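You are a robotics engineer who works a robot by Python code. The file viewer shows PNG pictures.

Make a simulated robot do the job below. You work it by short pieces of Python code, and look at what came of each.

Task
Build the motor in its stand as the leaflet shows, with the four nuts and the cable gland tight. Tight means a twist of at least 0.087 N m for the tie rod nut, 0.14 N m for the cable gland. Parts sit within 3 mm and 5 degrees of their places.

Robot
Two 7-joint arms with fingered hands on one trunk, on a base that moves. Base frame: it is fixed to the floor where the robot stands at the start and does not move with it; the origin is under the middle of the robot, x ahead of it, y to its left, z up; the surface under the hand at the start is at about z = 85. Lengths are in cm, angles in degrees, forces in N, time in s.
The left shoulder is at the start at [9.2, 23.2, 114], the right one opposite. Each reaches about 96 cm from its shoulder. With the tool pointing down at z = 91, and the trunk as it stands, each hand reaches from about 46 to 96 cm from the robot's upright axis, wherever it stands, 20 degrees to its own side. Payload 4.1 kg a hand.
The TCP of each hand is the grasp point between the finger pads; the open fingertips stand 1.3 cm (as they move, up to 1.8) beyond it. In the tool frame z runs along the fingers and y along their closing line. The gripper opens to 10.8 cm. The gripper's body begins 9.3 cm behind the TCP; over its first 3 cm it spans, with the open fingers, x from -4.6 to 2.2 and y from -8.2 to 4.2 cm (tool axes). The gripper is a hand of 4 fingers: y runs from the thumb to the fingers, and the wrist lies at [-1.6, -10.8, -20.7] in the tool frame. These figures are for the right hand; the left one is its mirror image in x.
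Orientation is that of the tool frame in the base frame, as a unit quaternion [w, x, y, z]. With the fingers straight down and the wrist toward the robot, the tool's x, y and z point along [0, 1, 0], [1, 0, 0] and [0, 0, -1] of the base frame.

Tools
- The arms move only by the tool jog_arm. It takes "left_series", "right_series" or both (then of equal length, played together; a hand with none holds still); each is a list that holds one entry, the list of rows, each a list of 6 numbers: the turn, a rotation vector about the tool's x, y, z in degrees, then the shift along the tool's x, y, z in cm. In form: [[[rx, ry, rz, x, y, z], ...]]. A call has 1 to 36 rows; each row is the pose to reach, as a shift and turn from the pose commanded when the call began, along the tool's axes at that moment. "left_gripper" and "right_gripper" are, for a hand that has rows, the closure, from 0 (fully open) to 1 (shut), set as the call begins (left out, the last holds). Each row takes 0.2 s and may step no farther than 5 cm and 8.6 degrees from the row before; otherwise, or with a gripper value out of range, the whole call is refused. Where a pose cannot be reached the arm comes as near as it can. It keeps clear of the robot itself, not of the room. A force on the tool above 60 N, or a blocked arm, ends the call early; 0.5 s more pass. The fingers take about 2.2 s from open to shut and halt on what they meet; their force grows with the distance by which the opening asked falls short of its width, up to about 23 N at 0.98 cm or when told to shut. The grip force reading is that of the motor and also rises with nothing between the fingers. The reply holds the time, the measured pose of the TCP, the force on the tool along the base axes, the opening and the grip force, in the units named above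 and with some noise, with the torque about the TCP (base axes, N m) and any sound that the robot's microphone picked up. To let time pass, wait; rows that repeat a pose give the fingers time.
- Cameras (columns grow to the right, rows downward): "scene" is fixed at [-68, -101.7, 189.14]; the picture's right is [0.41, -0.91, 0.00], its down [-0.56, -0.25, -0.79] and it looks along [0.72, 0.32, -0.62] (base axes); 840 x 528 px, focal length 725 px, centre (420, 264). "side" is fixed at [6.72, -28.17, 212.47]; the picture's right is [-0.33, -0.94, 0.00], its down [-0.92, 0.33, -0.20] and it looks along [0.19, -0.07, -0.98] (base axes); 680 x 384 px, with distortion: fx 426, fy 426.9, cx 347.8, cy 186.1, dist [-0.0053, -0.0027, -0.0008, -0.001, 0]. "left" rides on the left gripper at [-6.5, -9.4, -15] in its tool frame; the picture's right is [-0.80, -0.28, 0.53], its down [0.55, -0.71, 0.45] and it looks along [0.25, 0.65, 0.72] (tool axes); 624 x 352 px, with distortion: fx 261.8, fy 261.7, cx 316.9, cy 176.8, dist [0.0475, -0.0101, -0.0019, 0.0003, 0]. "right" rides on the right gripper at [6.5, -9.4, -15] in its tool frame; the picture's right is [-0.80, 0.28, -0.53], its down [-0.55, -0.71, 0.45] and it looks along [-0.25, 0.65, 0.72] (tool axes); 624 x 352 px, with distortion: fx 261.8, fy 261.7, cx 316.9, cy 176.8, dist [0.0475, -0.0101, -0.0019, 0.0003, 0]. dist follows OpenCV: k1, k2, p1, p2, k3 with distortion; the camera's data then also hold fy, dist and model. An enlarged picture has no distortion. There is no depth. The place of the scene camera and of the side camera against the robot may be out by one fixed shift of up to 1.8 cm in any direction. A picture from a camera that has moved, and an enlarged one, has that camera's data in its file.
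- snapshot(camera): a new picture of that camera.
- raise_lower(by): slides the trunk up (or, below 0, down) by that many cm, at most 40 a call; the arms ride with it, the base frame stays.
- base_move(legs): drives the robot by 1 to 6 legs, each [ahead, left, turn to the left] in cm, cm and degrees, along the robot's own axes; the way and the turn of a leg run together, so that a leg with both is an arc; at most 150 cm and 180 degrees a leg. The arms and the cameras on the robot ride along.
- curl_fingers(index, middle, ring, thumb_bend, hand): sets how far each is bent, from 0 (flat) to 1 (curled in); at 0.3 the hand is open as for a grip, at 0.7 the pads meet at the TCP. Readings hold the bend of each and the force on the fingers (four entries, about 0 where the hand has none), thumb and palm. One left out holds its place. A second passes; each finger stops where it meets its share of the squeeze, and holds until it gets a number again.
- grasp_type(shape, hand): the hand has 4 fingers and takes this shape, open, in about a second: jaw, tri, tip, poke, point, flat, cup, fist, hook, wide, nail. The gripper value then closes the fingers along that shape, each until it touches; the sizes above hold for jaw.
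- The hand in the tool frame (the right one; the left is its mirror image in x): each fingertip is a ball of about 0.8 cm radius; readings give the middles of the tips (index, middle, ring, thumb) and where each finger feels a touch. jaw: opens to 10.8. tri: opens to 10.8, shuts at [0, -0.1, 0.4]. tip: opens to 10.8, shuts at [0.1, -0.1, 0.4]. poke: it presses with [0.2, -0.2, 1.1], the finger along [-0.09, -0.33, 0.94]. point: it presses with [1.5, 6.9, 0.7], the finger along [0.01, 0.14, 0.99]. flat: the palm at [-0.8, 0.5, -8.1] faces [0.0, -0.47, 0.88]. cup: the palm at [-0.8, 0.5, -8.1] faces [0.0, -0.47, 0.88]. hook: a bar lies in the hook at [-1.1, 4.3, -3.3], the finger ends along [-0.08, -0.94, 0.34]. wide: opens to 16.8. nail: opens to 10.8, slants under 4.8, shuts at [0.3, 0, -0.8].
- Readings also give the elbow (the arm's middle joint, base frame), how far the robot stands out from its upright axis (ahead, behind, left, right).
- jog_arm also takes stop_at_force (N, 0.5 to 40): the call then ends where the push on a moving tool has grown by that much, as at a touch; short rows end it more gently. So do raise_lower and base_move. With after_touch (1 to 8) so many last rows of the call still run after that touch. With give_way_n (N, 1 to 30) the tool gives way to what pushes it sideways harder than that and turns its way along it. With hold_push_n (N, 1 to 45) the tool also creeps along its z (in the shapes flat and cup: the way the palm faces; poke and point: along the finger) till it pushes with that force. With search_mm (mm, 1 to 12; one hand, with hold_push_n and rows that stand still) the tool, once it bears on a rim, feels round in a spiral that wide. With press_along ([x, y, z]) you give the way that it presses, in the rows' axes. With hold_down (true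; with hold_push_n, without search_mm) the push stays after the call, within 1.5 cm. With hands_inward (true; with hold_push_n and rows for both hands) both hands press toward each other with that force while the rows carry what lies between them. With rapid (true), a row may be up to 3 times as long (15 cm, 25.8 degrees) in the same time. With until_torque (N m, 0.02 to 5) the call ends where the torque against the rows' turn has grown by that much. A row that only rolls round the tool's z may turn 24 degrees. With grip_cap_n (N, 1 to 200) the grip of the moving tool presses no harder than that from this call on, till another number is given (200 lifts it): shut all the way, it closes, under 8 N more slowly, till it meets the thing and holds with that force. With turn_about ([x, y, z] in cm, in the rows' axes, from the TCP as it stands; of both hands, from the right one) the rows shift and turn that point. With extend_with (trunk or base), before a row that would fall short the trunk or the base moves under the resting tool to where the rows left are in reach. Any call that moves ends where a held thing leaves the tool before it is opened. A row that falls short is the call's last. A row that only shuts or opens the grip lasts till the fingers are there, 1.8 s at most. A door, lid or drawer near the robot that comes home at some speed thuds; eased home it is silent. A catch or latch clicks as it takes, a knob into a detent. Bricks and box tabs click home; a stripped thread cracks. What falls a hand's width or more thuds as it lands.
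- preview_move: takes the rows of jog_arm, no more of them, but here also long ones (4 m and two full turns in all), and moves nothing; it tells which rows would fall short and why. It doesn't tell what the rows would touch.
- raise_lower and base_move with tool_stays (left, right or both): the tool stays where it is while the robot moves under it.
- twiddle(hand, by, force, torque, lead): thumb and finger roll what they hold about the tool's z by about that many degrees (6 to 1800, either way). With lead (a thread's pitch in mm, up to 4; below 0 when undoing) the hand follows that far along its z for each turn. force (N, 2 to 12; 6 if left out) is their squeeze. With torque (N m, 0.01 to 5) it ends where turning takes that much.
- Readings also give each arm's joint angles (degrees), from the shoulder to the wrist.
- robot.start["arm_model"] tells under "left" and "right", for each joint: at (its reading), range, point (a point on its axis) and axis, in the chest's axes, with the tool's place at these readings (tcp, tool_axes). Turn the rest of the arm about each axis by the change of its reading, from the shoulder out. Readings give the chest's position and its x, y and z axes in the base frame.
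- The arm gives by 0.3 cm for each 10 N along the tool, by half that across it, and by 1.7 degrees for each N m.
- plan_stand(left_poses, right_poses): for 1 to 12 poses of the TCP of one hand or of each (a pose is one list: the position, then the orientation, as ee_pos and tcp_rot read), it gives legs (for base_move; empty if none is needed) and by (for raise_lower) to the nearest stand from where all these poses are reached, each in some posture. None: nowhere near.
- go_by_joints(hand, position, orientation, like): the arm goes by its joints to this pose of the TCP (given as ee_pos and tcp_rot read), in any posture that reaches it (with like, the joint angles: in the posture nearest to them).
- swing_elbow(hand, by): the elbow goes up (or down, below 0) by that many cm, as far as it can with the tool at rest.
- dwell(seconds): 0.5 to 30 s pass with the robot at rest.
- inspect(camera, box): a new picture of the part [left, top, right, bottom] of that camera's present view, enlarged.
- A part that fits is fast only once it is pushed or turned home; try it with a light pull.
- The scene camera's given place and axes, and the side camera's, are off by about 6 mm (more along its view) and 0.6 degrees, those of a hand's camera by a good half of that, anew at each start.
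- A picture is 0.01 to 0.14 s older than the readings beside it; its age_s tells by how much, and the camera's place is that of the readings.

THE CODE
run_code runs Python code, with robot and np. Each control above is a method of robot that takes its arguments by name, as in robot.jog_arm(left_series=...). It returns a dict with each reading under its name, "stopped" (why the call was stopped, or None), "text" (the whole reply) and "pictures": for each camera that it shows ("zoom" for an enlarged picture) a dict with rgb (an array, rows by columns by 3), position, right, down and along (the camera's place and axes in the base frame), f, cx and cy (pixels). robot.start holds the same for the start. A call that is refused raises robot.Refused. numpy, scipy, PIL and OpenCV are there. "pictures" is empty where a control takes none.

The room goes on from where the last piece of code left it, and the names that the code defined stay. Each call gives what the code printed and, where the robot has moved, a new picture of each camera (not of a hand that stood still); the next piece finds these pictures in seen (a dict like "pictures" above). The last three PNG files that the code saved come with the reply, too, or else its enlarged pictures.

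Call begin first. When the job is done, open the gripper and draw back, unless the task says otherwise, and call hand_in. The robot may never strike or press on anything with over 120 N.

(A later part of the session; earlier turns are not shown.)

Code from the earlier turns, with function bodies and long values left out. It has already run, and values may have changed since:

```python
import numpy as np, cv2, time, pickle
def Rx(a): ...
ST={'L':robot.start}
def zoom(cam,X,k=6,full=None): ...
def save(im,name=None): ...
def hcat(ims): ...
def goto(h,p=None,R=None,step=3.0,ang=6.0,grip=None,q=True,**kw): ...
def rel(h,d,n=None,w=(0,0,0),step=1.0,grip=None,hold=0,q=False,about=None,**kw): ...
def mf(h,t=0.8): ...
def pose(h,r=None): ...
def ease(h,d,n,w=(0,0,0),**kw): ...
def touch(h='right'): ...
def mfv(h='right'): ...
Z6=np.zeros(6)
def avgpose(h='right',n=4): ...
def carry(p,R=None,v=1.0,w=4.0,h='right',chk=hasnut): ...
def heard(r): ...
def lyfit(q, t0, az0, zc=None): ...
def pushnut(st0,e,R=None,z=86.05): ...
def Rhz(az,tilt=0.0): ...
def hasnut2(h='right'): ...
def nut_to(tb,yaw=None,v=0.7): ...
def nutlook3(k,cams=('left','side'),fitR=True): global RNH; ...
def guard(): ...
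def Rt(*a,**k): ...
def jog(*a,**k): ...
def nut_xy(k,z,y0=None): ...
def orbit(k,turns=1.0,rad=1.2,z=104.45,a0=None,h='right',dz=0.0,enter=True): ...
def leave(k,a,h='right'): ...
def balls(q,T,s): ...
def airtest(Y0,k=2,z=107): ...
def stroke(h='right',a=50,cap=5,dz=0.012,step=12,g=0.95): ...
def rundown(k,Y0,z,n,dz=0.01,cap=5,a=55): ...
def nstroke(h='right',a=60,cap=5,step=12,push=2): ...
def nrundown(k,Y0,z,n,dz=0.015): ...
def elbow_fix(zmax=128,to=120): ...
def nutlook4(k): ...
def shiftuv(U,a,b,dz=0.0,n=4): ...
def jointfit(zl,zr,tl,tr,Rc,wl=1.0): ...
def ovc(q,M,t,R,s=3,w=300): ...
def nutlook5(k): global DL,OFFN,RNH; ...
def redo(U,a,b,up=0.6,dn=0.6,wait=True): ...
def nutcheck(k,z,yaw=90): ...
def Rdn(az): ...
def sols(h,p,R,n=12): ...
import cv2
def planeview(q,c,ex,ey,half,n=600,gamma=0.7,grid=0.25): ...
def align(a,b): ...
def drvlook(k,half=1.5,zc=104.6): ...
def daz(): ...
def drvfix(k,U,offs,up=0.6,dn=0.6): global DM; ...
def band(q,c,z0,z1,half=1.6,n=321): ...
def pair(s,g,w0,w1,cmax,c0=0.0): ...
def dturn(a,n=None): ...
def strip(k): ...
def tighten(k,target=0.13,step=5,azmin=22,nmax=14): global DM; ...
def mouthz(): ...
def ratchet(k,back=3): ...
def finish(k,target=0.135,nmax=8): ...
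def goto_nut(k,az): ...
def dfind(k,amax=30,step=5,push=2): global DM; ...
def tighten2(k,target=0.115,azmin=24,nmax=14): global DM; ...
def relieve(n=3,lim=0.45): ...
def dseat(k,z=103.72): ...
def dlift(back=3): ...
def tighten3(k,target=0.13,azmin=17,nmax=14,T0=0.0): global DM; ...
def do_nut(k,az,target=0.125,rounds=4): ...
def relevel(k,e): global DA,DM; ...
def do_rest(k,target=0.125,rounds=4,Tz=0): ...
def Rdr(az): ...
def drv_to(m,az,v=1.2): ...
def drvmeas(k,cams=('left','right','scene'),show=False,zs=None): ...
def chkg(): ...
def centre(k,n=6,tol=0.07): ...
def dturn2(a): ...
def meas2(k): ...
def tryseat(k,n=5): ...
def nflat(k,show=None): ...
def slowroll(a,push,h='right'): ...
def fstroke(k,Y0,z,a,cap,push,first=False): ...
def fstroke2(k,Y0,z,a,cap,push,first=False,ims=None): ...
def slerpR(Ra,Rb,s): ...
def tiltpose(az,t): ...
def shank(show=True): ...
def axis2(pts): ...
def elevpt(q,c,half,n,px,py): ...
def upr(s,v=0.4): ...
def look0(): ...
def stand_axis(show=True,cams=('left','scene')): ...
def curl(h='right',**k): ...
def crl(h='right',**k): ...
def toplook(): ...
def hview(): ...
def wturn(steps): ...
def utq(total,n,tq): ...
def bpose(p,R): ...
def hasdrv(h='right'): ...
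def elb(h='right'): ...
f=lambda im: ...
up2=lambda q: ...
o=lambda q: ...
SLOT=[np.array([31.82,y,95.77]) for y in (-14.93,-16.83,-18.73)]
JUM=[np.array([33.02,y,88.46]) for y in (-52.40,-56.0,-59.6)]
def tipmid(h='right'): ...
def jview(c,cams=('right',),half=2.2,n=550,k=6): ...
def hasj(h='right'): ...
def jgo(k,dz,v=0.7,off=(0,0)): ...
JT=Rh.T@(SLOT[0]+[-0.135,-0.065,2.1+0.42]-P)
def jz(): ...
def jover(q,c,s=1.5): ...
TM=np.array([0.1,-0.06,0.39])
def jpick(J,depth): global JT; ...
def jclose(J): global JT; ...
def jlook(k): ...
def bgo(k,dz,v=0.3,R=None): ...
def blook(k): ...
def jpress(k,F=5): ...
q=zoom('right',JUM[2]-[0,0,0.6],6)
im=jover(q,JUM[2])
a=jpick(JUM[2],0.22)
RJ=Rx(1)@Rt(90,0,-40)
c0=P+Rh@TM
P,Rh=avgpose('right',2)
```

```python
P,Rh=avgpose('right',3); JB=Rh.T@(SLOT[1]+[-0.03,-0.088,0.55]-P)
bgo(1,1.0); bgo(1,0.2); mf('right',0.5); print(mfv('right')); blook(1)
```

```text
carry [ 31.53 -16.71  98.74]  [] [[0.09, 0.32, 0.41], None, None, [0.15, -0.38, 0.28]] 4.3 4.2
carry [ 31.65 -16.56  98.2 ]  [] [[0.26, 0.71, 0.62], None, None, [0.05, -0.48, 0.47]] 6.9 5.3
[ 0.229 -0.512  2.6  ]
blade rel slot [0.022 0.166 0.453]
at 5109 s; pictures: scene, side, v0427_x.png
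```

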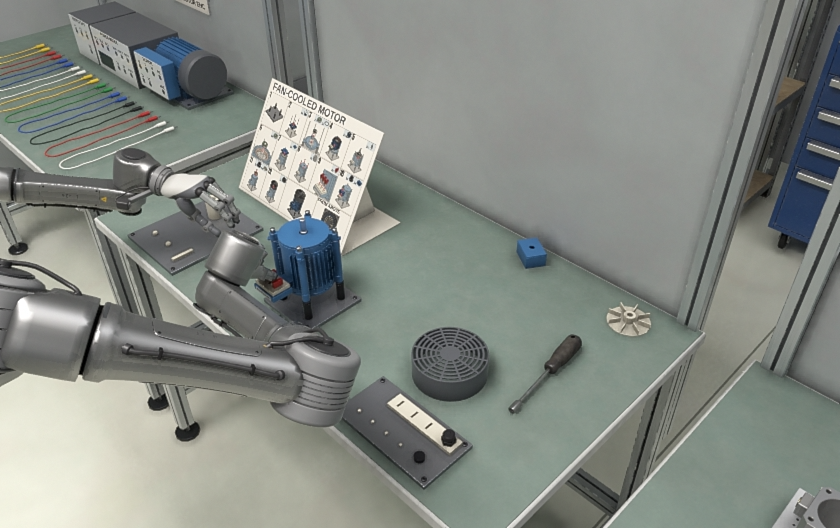

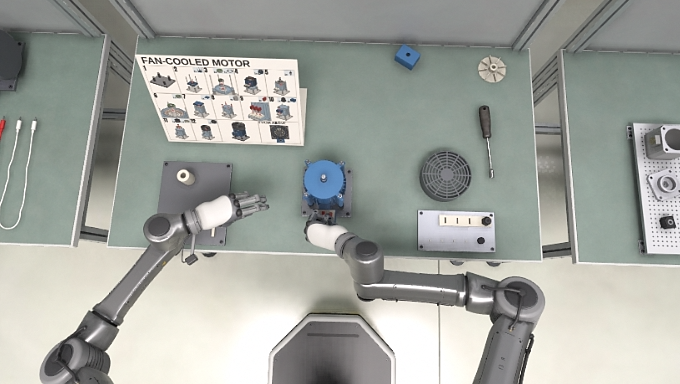

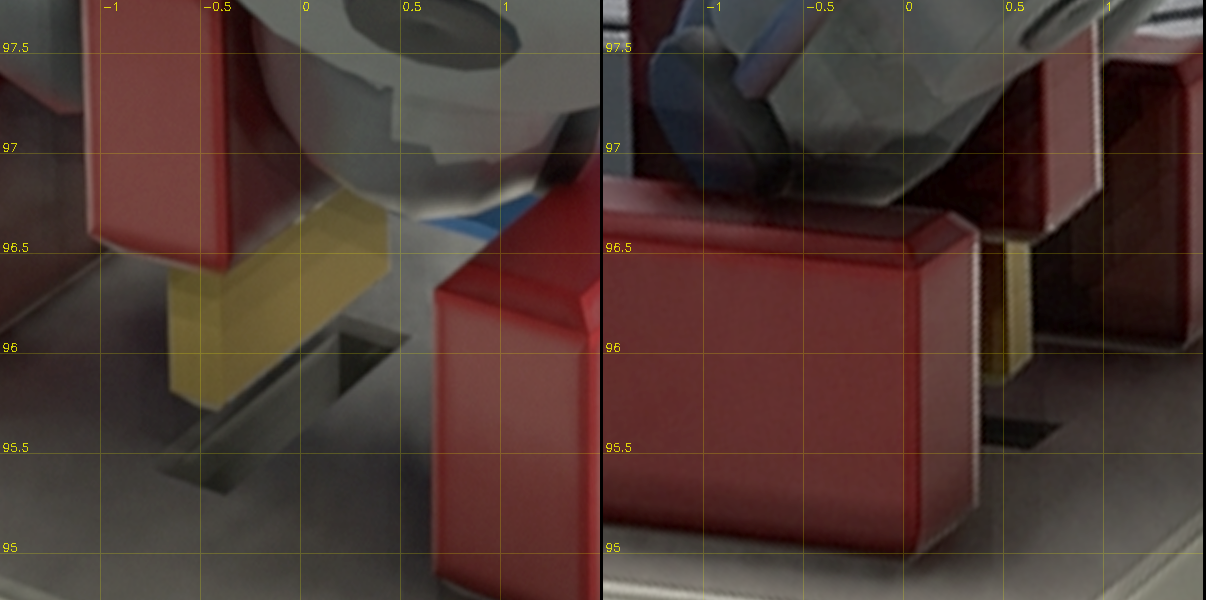

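```python
ease('right',[0,0,3],5,ok=True); print(hasj(),touch('right'))
carry([29.5,-19,103],RJ,v=1.5,chk=hasj); carry([29,-38,103],RJ,v=2,chk=hasj)
Pb=JUM[2]-RJ@JT
carry(Pb+[0,0,4],RJ,v=2,chk=hasj); carry(Pb+[0,0,1.1],RJ,v=0.5,chk=hasj); mf('right',0.5)
print(avgpose('right',2)[0]-Pb)
c=JUM[2]-[0,0,0.9]; save(hcat(jview(c,half=1.5,n=600)))
```

```text
True [[0.14, 0.44, 0.37], None, None, [0.08, -0.43, 0.25]]
carry [ 29.53 -18.98 103.03]  [] [[0.11, 0.37, 0.43], None, None, [0.08, -0.36, 0.39]] 4.3 4.4
carry [ 28.94 -38.15 102.88]  [] [[0.07, 0.47, 0.33], None, None, [0.13, -0.34, 0.35]] 4.1 4.1
carry [ 32.83 -59.51  92.34]  [] [[0.11, 0.37, 0.39], None, None, [0.14, -0.44, 0.33]] 4.4 4.4
carry [ 32.83 -59.65  89.32]  [] [[0.05, 0.43, 0.39], None, None, [0.11, -0.35, 0.28]] 4.2 4.2
[ 0.115 -0.022  1.001]
at 5124 s; pictures: scene, right, side, v0428_x.png
```

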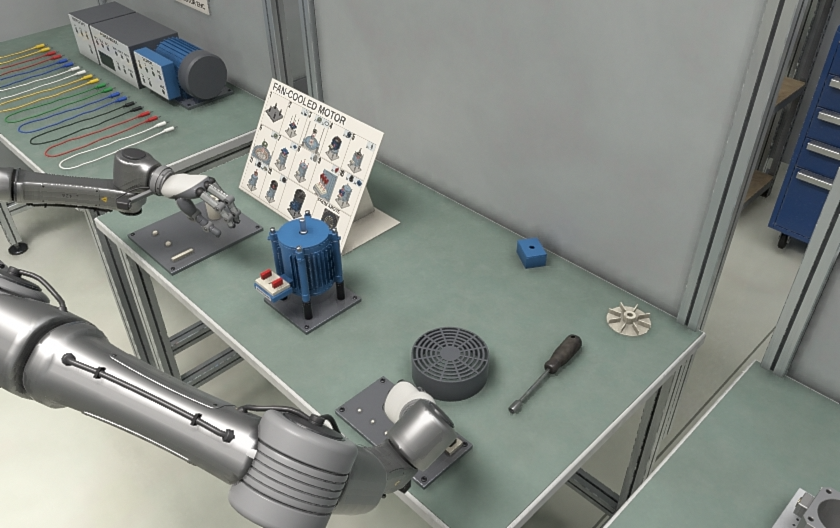

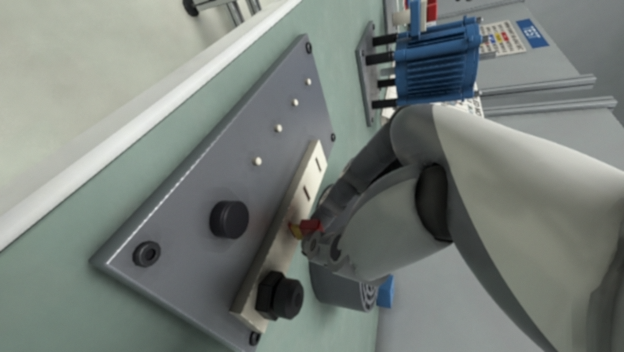

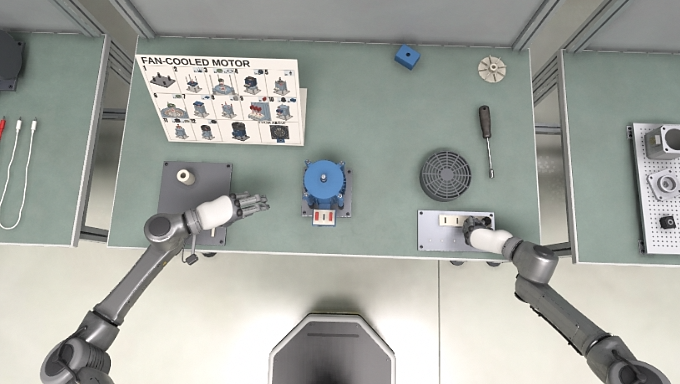

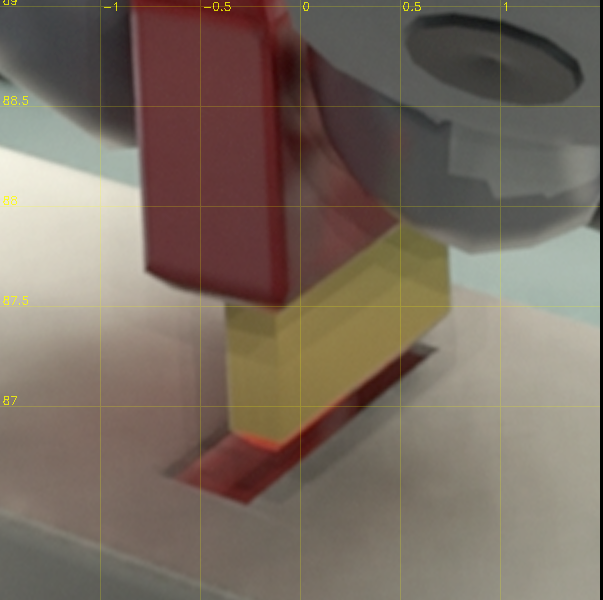

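```python
P,Rh=avgpose('right',2); Pb2=P+[-0.2,0.1,0]
carry(Pb2+[0,0,0.6],RJ,v=0.4,chk=hasj); carry(Pb2+[0,0,-0.03],RJ,v=0.3,chk=hasj); mf('right',0.5); print(avgpose('right',2)[0]-Pb2)
save(hcat(jview(c,half=1.5,n=600)))
```

```text
carry [ 32.47 -59.55  89.96]  [] [[0.08, 0.46, 0.42], None, None, [0.06, -0.4, 0.35]] 4.1 4.1
carry [ 32.66 -59.38  89.45]  [] [[0.12, 0.47, 0.45], None, None, [0.06, -0.43, 0.28]] 4.4 4.4
[0.011 0.17  0.13 ]
at 5129 s; pictures: scene, side, v0429_x.png
```

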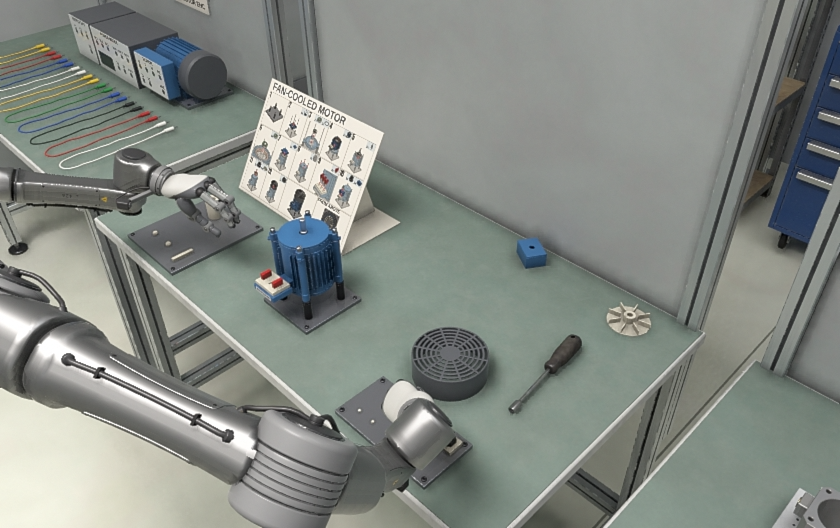

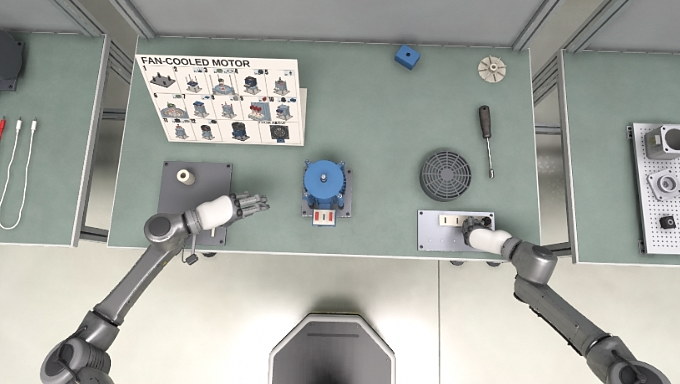

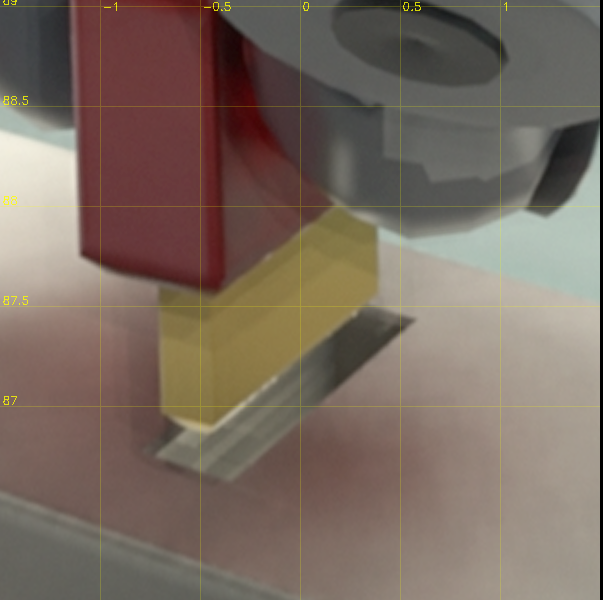

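```python
r=rel('right',[0,-0.04,-1.0],n=8,ok=True,stop_at_force=3.5); mf('right',0.5); print(mfv('right'),heard(r),avgpose('right',2)[0]-Pb)
save(hcat(jview(c,half=1.5,n=600)))
```

```text
R p [ 32.65 -59.51  89.23] ypr [ 89.9   1.  -39.9] F [-0.1  0.6  1.9] T [0.01 0.01 0.02] w 0.75 g 5.0 stop: stopped in row 5 (right hand): the force on the tool changed by as much as was asked; the commanded pose now lies on the row's line, as far along as the tool got
    right_touch: [[0.09, 0.4, 0.45], -, -, [0.17, -0.45, 0.35]] | stopped in row 5 (right hand): the force on the tool changed by as much as was asked; the commanded pose now lies on the row's line, as far along as the tool got
[0.05  0.148 0.85 ] [] [-0.087  0.099  0.926]
at 5132 s; pictures: scene, side, v0430_x.png
```

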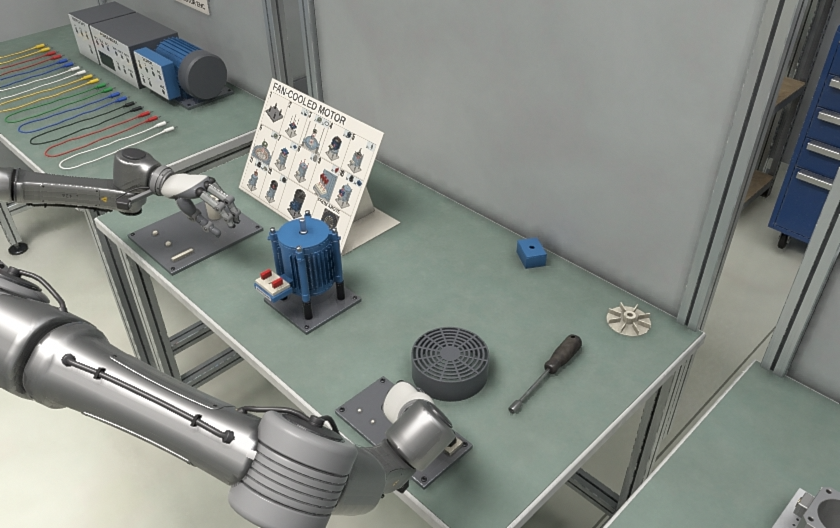

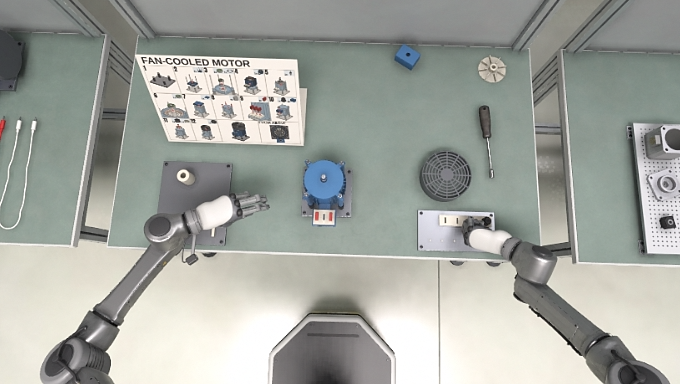

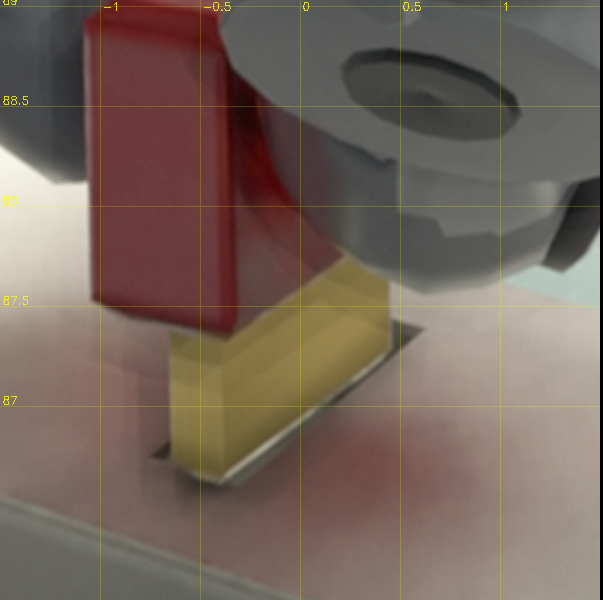

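```python
ease('right',[0.15,0.02,0.25],3,ok=True)
r=rel('right',[0,0,-1.15],n=8,ok=True,stop_at_force=3.5); mf('right',0.5); print(mfv('right'),heard(r),avgpose('right',2)[0]-Pb)
save(hcat(jview(c,half=1.5,n=600)))
```

```text
R p [ 32.91 -59.58  88.33] ypr [ 89.9   1.  -39.9] F [ 0.  -0.4  2.6] T [-0.    0.01  0.01] w 0.69 g 4.8 stop: None
    right_touch: [[0.08, 0.42, 0.44], -, -, [0.07, -0.43, 0.3]]
[0.079 0.491 2.75 ] [] [0.207 0.046 0.001]
at 5137 s; pictures: scene, right, side, v0431_x.png
```

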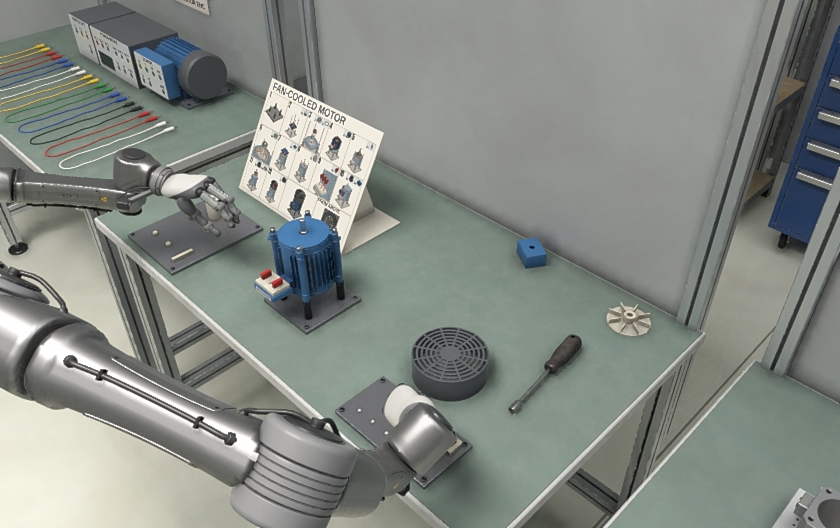

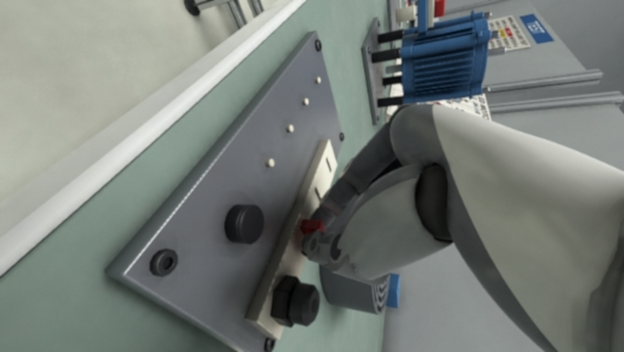

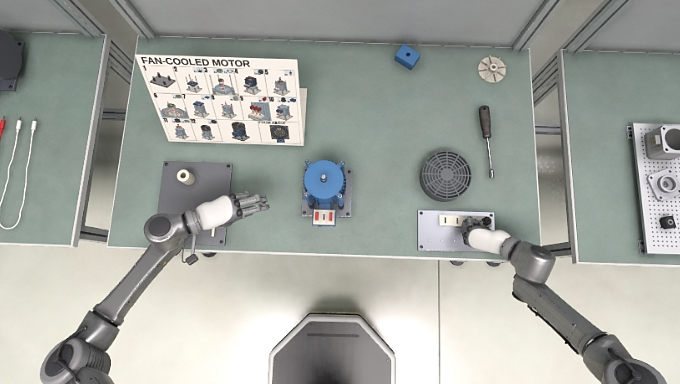

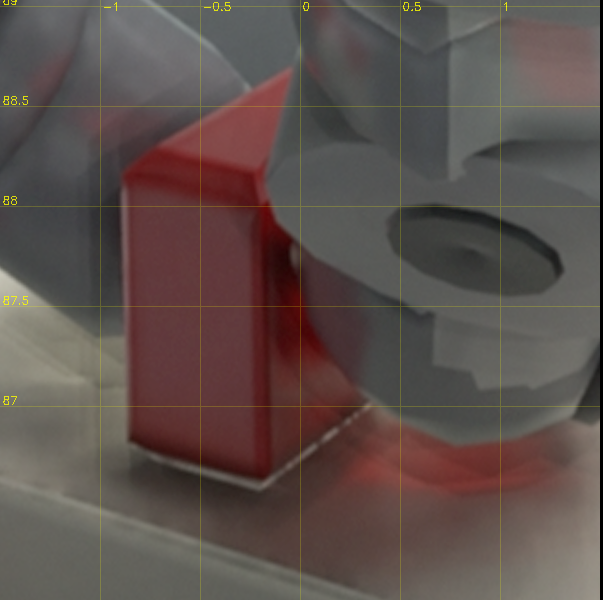

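```python
P,Rh=avgpose('right',2); c0=P+Rh@TM; print(c0-JUM[2])
jog('right',[Z6]*4,grip=0.84,ok=True); ease('right',[0,0,1.2],3,ok=True)
RJ=Rx(1)@Rt(90,0,-55); cg=np.r_[JUM[2][:2]+[0.0,0.02],c0[2]+0.3]
carry(cg+[0,0,1.3]-RJ@TM,RJ,v=0.6,chk=None); ease('right',cg-RJ@TM-pose('right')[0],7,ok=True); mf('right',0.5)
P,Rh=avgpose('right',3); print(np.round(P+Rh@TM-cg,2),np.round(ST['L']['right_joint angles']),elb())
r=jog('right',[Z6]*6,grip=1.0,ok=True,grip_cap_n=5); print(r['right_gripper_width'],r['right_finger forces'],touch('right'),r['right_fingertips'],np.round(mfv('right'),1))
save(hcat(jview(JUM[2]-[0,0,0.4],half=1.5,n=600)))
```

```text
[ 0.114  0.012 -0.474]
carry [ 32.56 -59.43  90.  ]  [] [[0.08, 0.37, 0.3], None, None, [0.07, -0.4, 0.25]] 0.1 0.0
[-0.   -0.21  0.06] [ 18.  72. -62.  94.  24.  18. -33.] [-10.4 -77.7 121.4]
0.47 [4.7, 0.0, 0.0, 0.0, 4.5, 0.0] [[0.16, 0.31, 0.45], None, None, [0.21, -0.51, 0.46]] [[0.1, 0.81, 0.47], [-0.91, -0.21, -6.04], [-2.68, -0.6, -6.9], [0.1, -1.21, 0.3]] [0.1 0.  0.1]
at 5149 s; pictures: scene, right, side, v0432_x.png
```

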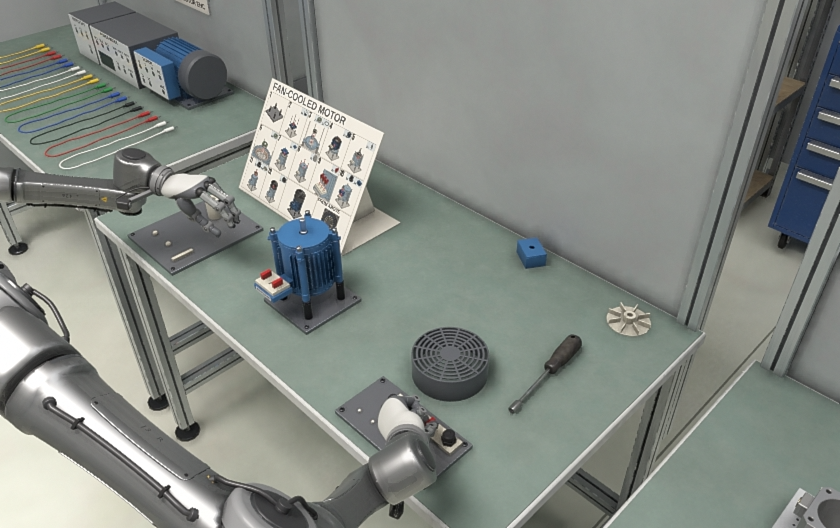

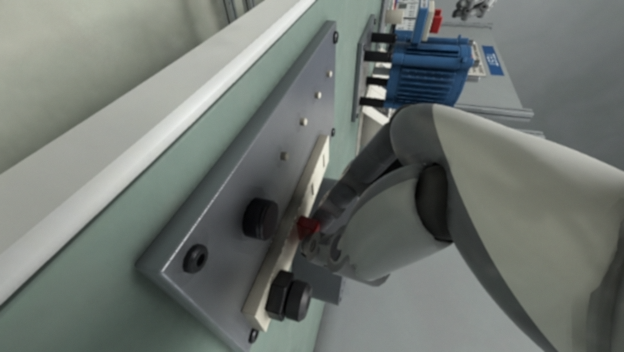

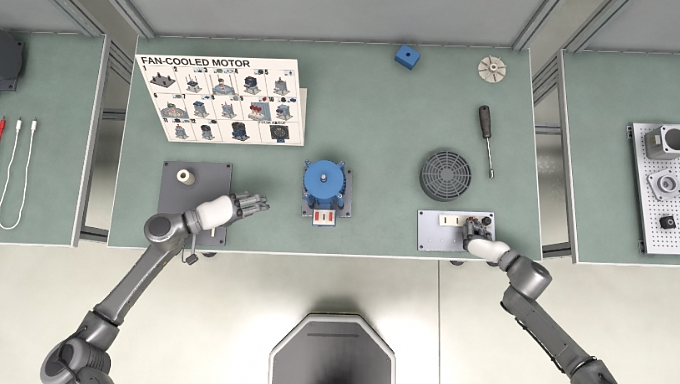

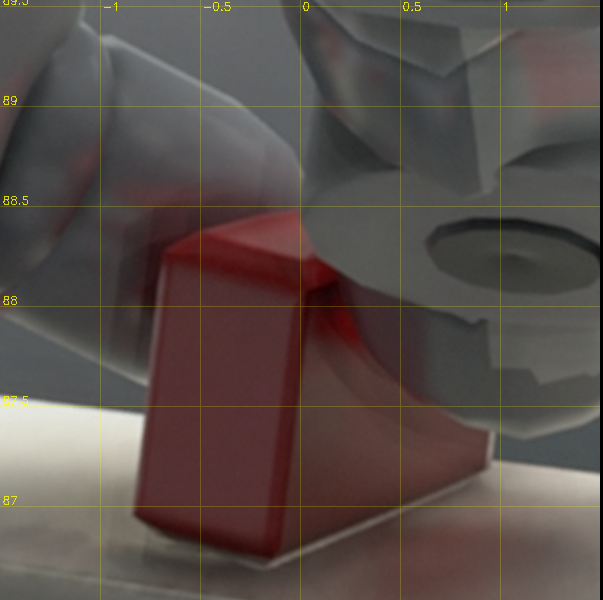

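```python
P1,Rh=avgpose('right',2)
jog('right',[Z6]*4,grip=0.86,ok=True); ease('right',[0,0.22,0.0],4,ok=True); mf('right',0.5); P,Rh=avgpose('right',2); print(P-P1)
r=jog('right',[Z6]*6,grip=1.0,ok=True,grip_cap_n=5); print(r['right_gripper_width'],r['right_finger forces'],touch('right'),r['right_fingertips'],np.round(mfv('right'),1))
save(hcat(jview(JUM[2]-[0,0,0.4],half=1.5,n=600)))
```

```text
[ 0.003  0.215 -0.15 ]
0.02 [6.2, 0.0, 0.0, 0.1, 5.9, 0.1] [[0.15, 0.26, 0.5], None, None, [0.09, -0.49, 0.39]] [[0.26, 0.85, 0.51], [-0.9, -0.27, -6.07], [-2.75, -0.62, -6.9], [0.04, -1.11, 0.33]] [-0.1  0.2  0. ]
at 5157 s; pictures: scene, right, side, v0433_x.png
```

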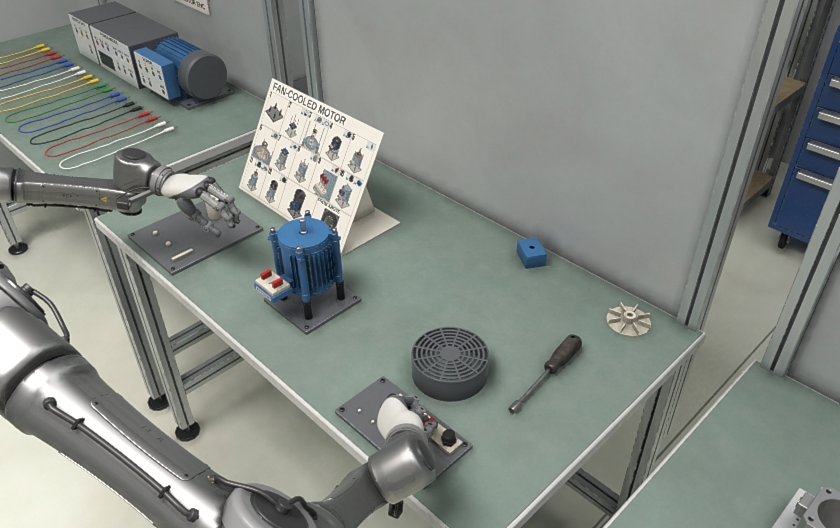

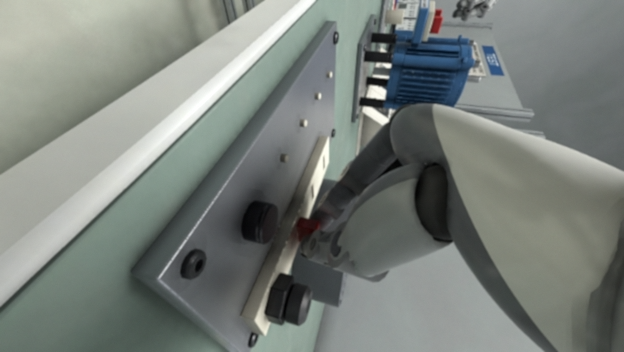

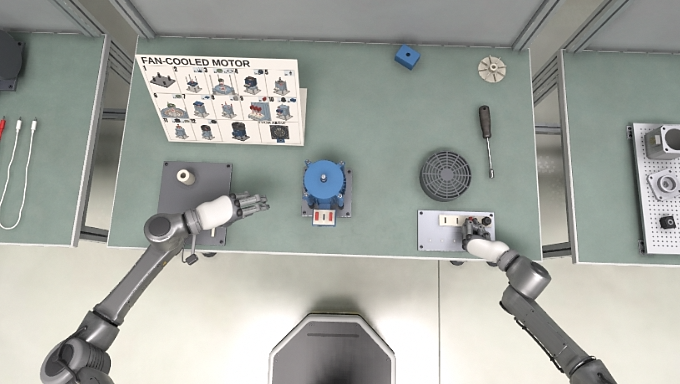

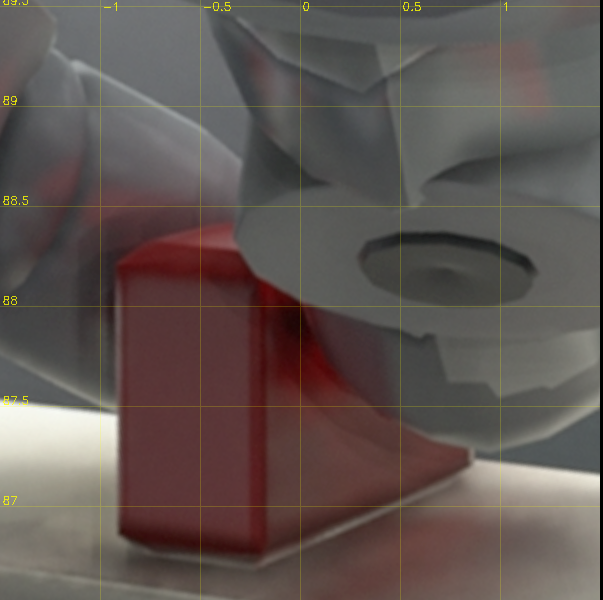

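```python
def hasj(h='right'):
    f=ST['L'][h+'_finger forces']; t=touch(h); return f[0]>2 and f[4]>2 and t[0] is not None and t[3] is not None and t[0][1]-t[3][1]>0.45
P,Rh=avgpose('right',2); JB=TM+Rh.T@np.array([0,-0.04,-1.97]); RJ2=RJ
ease('right',[0,0,1.5],6,ok=True); print(hasj(),touch('right')); ease('right',[0,0,2.5],4,ok=True)
P,Rh=pose('right'); a=jview(P+Rh@JB+[0,0,1.2],half=1.5,n=600)
carry([29,-38,103],RJ,v=2,chk=hasj); carry([29.5,-17,103],RJ,v=2,chk=hasj)
bgo(1,1.8,v=0.7); bgo(1,0.5); mf('right',0.5); print(mfv('right'),elb(),np.round(ST['L']['right_joint angles'])); save(a[0]); blook(1)
```

```text
True [[0.23, 0.32, 0.51], None, None, [0.16, -0.58, 0.4]]
carry [ 29.25 -37.89 102.82]  [] [[0.14, 0.36, 0.48], None, None, [0.14, -0.42, 0.44]] 6.5 6.3
carry [ 29.56 -16.94 102.97]  [] [[0.12, 0.22, 0.52], None, None, [0.1, -0.52, 0.37]] 6.4 6.4
carry [ 31.37 -16.81 100.05]  [] [[0.07, 0.25, 0.52], None, None, [0.07, -0.59, 0.43]] 6.5 6.4
carry [ 31.57 -16.83  98.47]  [] [[0.05, 0.32, 0.59], None, None, [0.13, -0.44, 0.41]] 6.4 6.4
[-0.179  0.103  0.13 ] [ -0.9 -56.7 103.5] [ 26.  28. -59. 116.  -1. -48. -24.]
blade rel slot [ 0.029 -0.1    0.445]
at 5174 s; pictures: scene, right, side, v0434_x.png, v0435_x.png
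```

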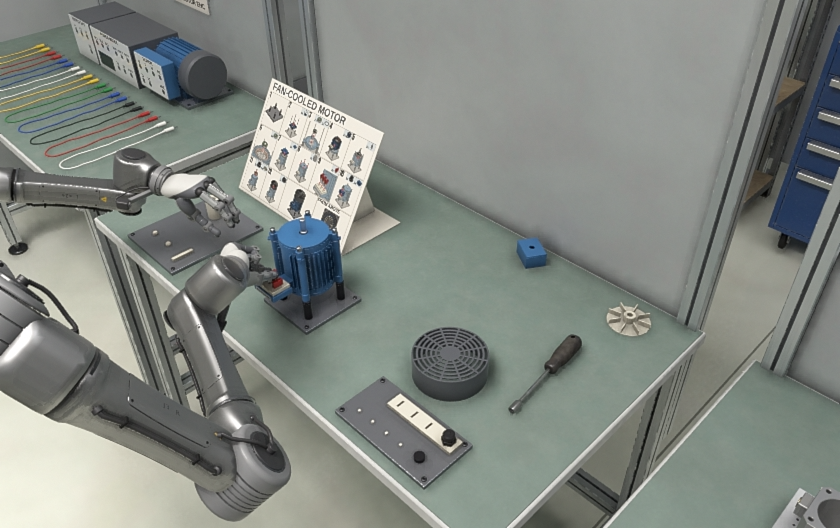

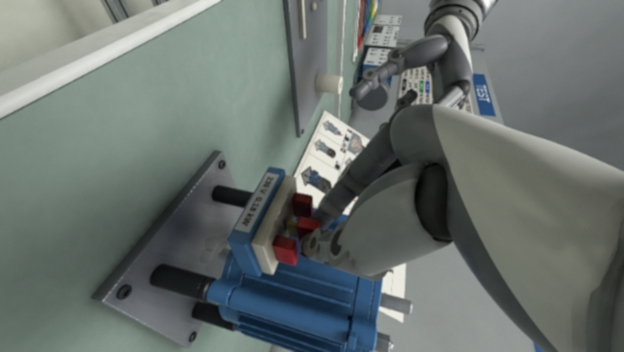

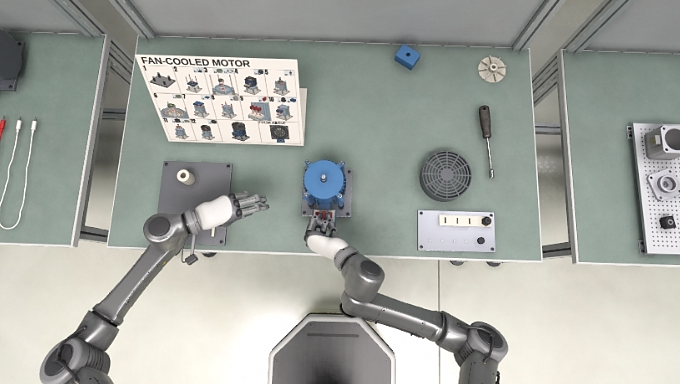

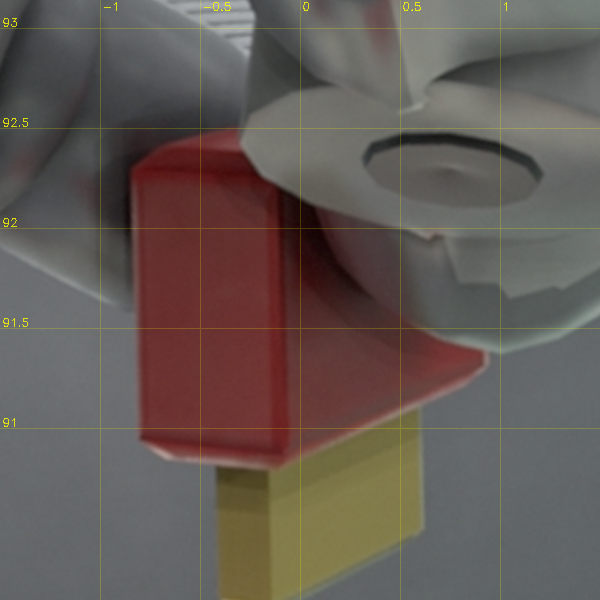

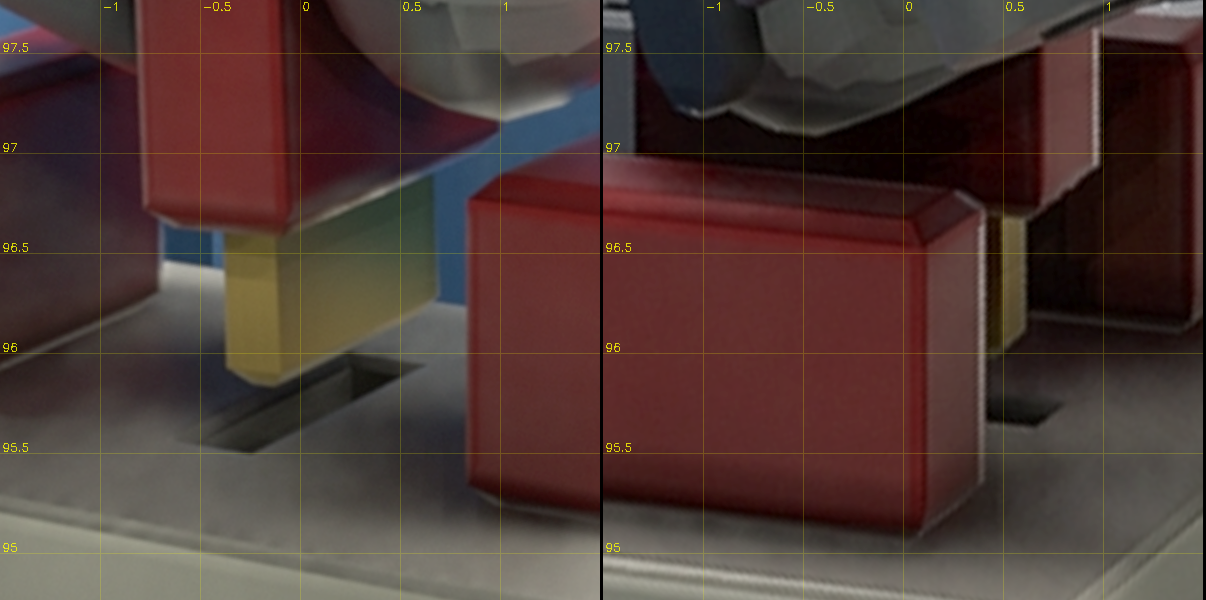

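```python
P,Rh=avgpose('right',3); JB=Rh.T@(SLOT[1]+[0.10,-0.115,0.36]-P)
bgo(1,0.9,v=0.25); bgo(1,0.15,v=0.2); mf('right',0.5); print(mfv('right')); blook(1)
```

```text
carry [ 31.55 -16.59  98.98]  [] [[0.12, 0.33, 0.49], None, None, [0.11, -0.54, 0.41]] 6.3 6.4
carry [ 31.35 -16.92  98.31]  [] [[0.12, 0.3, 0.61], None, None, [0.14, -0.55, 0.45]] 6.8 7.8
[0.051 0.705 1.14 ]
blade rel slot [-0.127 -0.214  0.169]
at 5180 s; pictures: scene, side, v0436_x.png
```

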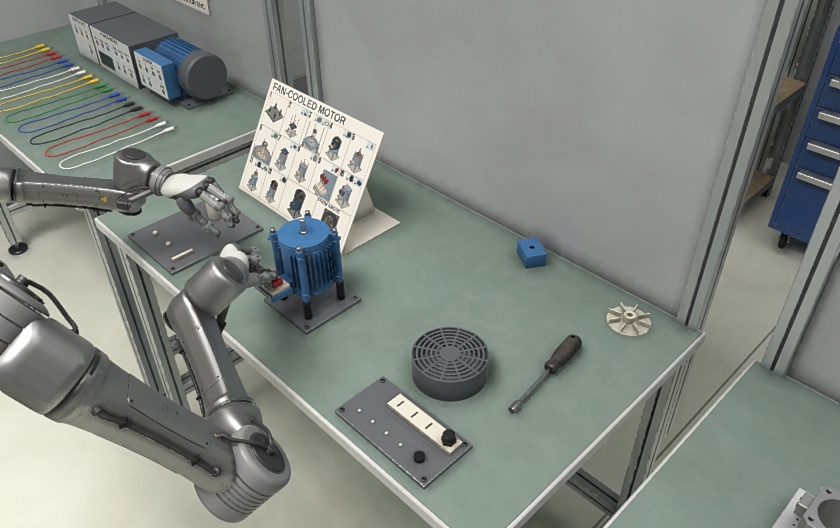

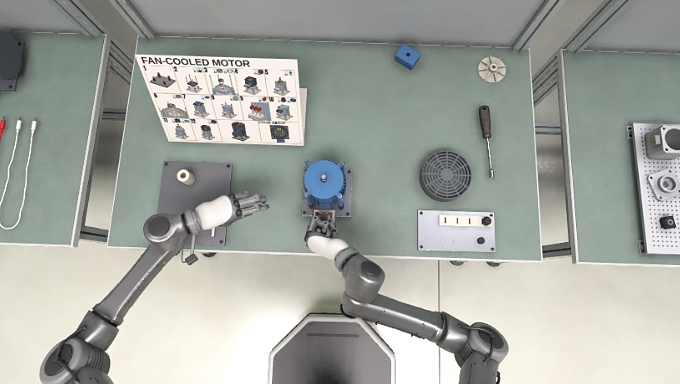

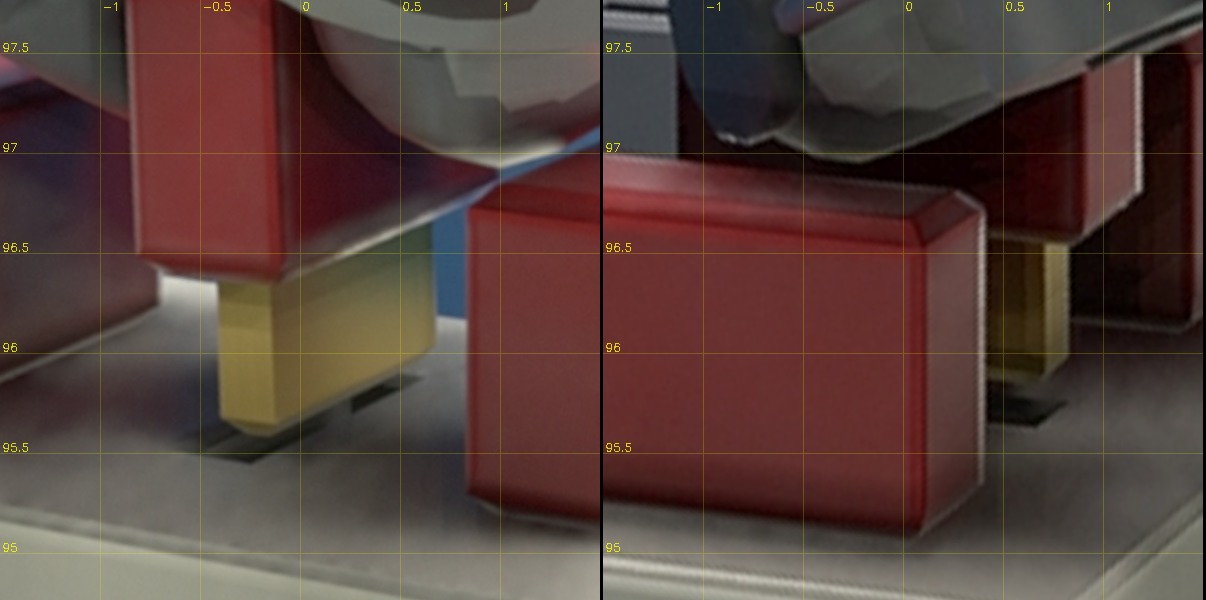

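```python
def berr(k): P,Rh=avgpose('right',2); return P+Rh@JB-SLOT[k]
for i in range(4):
    e=berr(1); print(np.round(e,3),np.round(mfv('right'),1))
    if abs(e[0])<0.06 and abs(e[1])<0.04: break
    ease('right',np.r_[-0.5*e[:2],0],3,ok=True)
blook(1)
```

```text
[-0.127 -0.214  0.169] [0.8 0.5 1.1]
[ 0.098 -0.077  0.274] [-0.1  0.  -0. ]
[-0.054  0.095  0.169] [-0.1 -0.2  0.2]
[0.025 0.002 0.199] [0.1 0.4 0.1]
blade rel slot [0.025 0.002 0.199]
at 5188 s; pictures: scene, side, v0437_x.png
```

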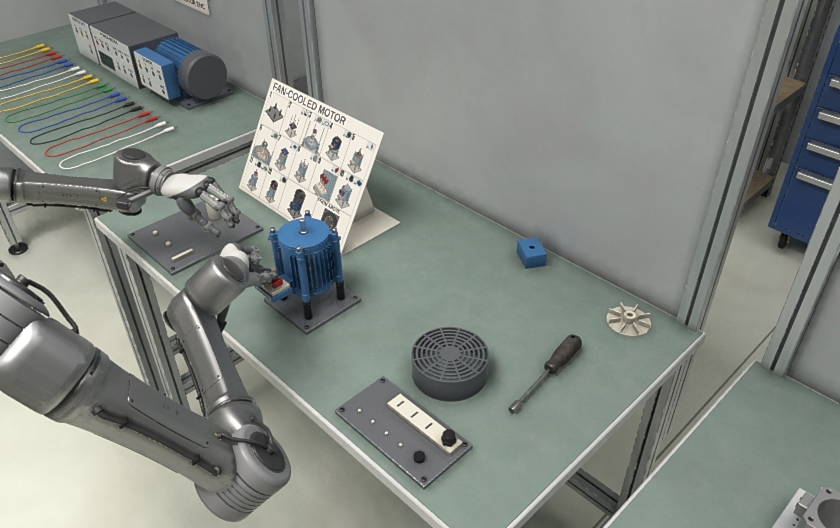

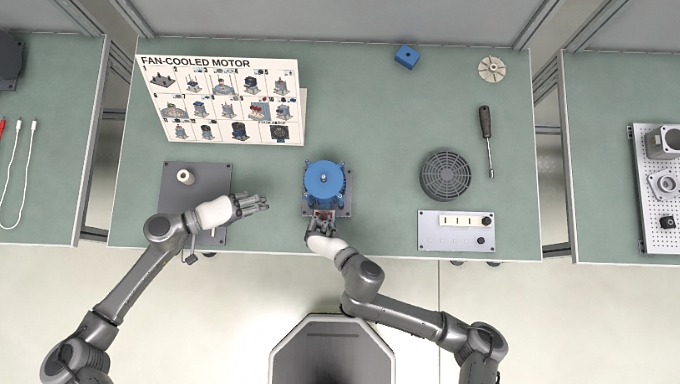

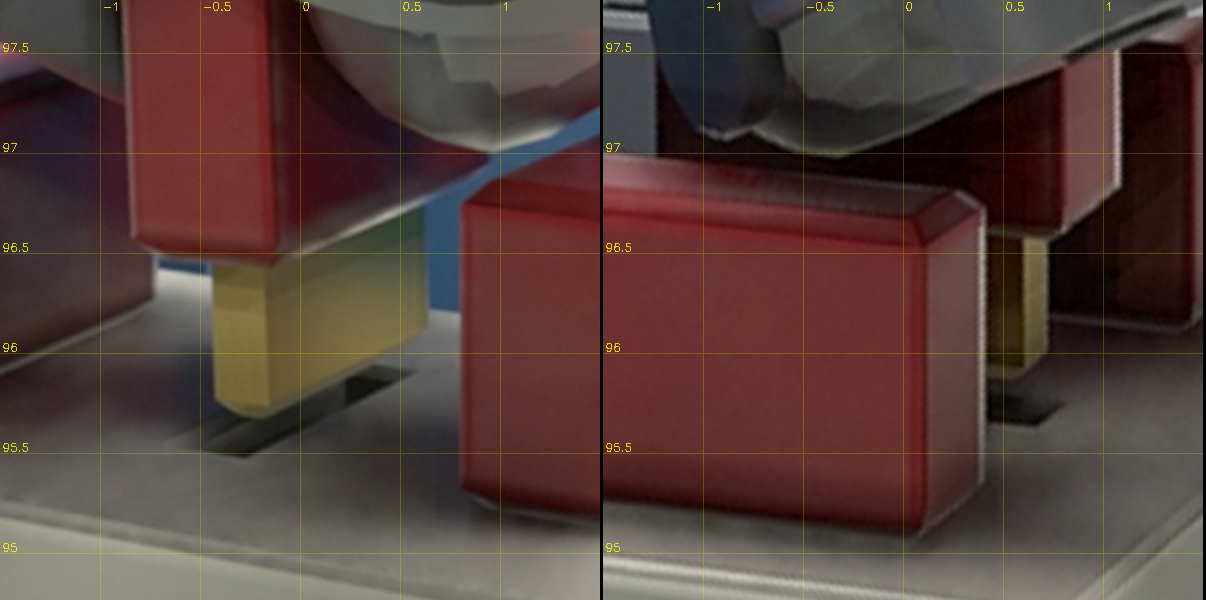

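```python
ease('right',[0,0.06,0],4,w=(2,0,0),ok=True); mf('right',0.5); print(mfv('right')); blook(1)
```

```text
[ 0.082  0.01  -0.14 ]
blade rel slot [0.015 0.174 0.205]
at 5190 s; pictures: scene, side, v0438_x.png
```

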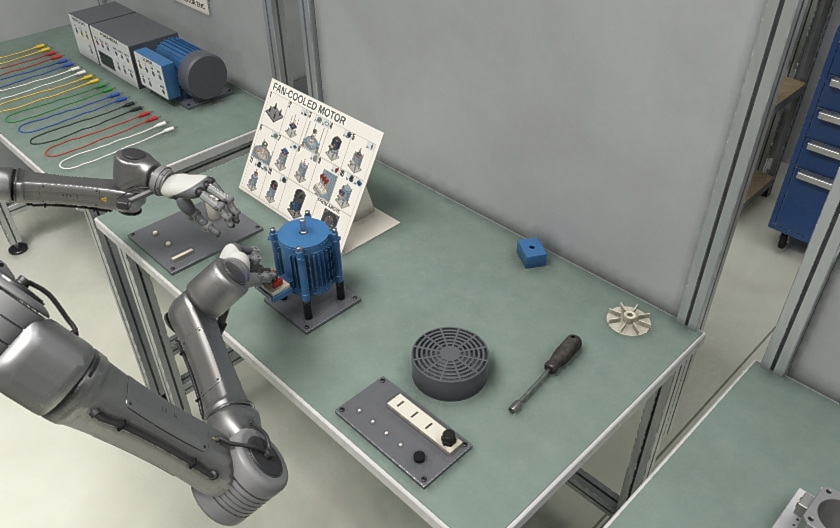

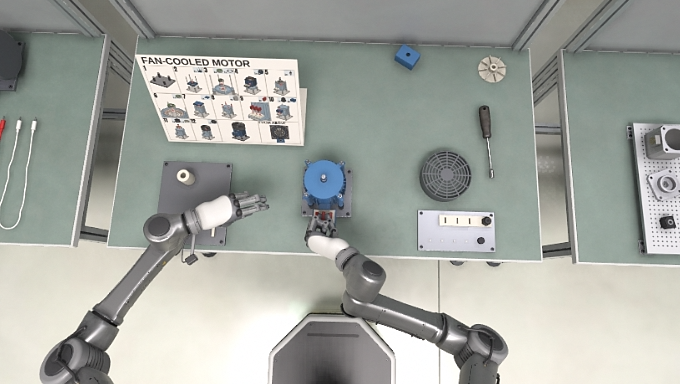

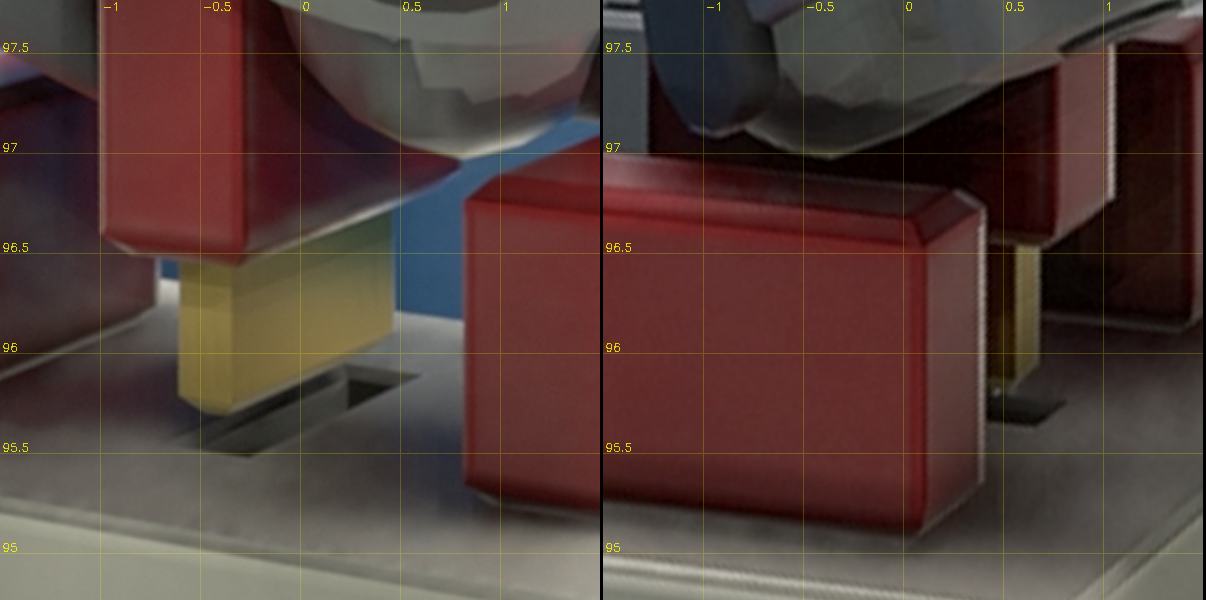

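```python
r=ease('right',[0.01,-0.02,-0.42],8,ok=True); mf('right',0.5); print(mfv('right'),touch('right'),ST['L']['right_finger forces']); blook(1)
```

```text
[ 0.349 -0.295  6.78 ] [[0.27, 0.56, 0.62], None, None, [0.23, -0.95, 0.61]] [8.6, 0.1, 0.0, 0.0, 12.1, 0.0]
blade rel slot [ 0.008  0.163 -0.013]
at 5194 s; pictures: scene, side, v0439_x.png
```

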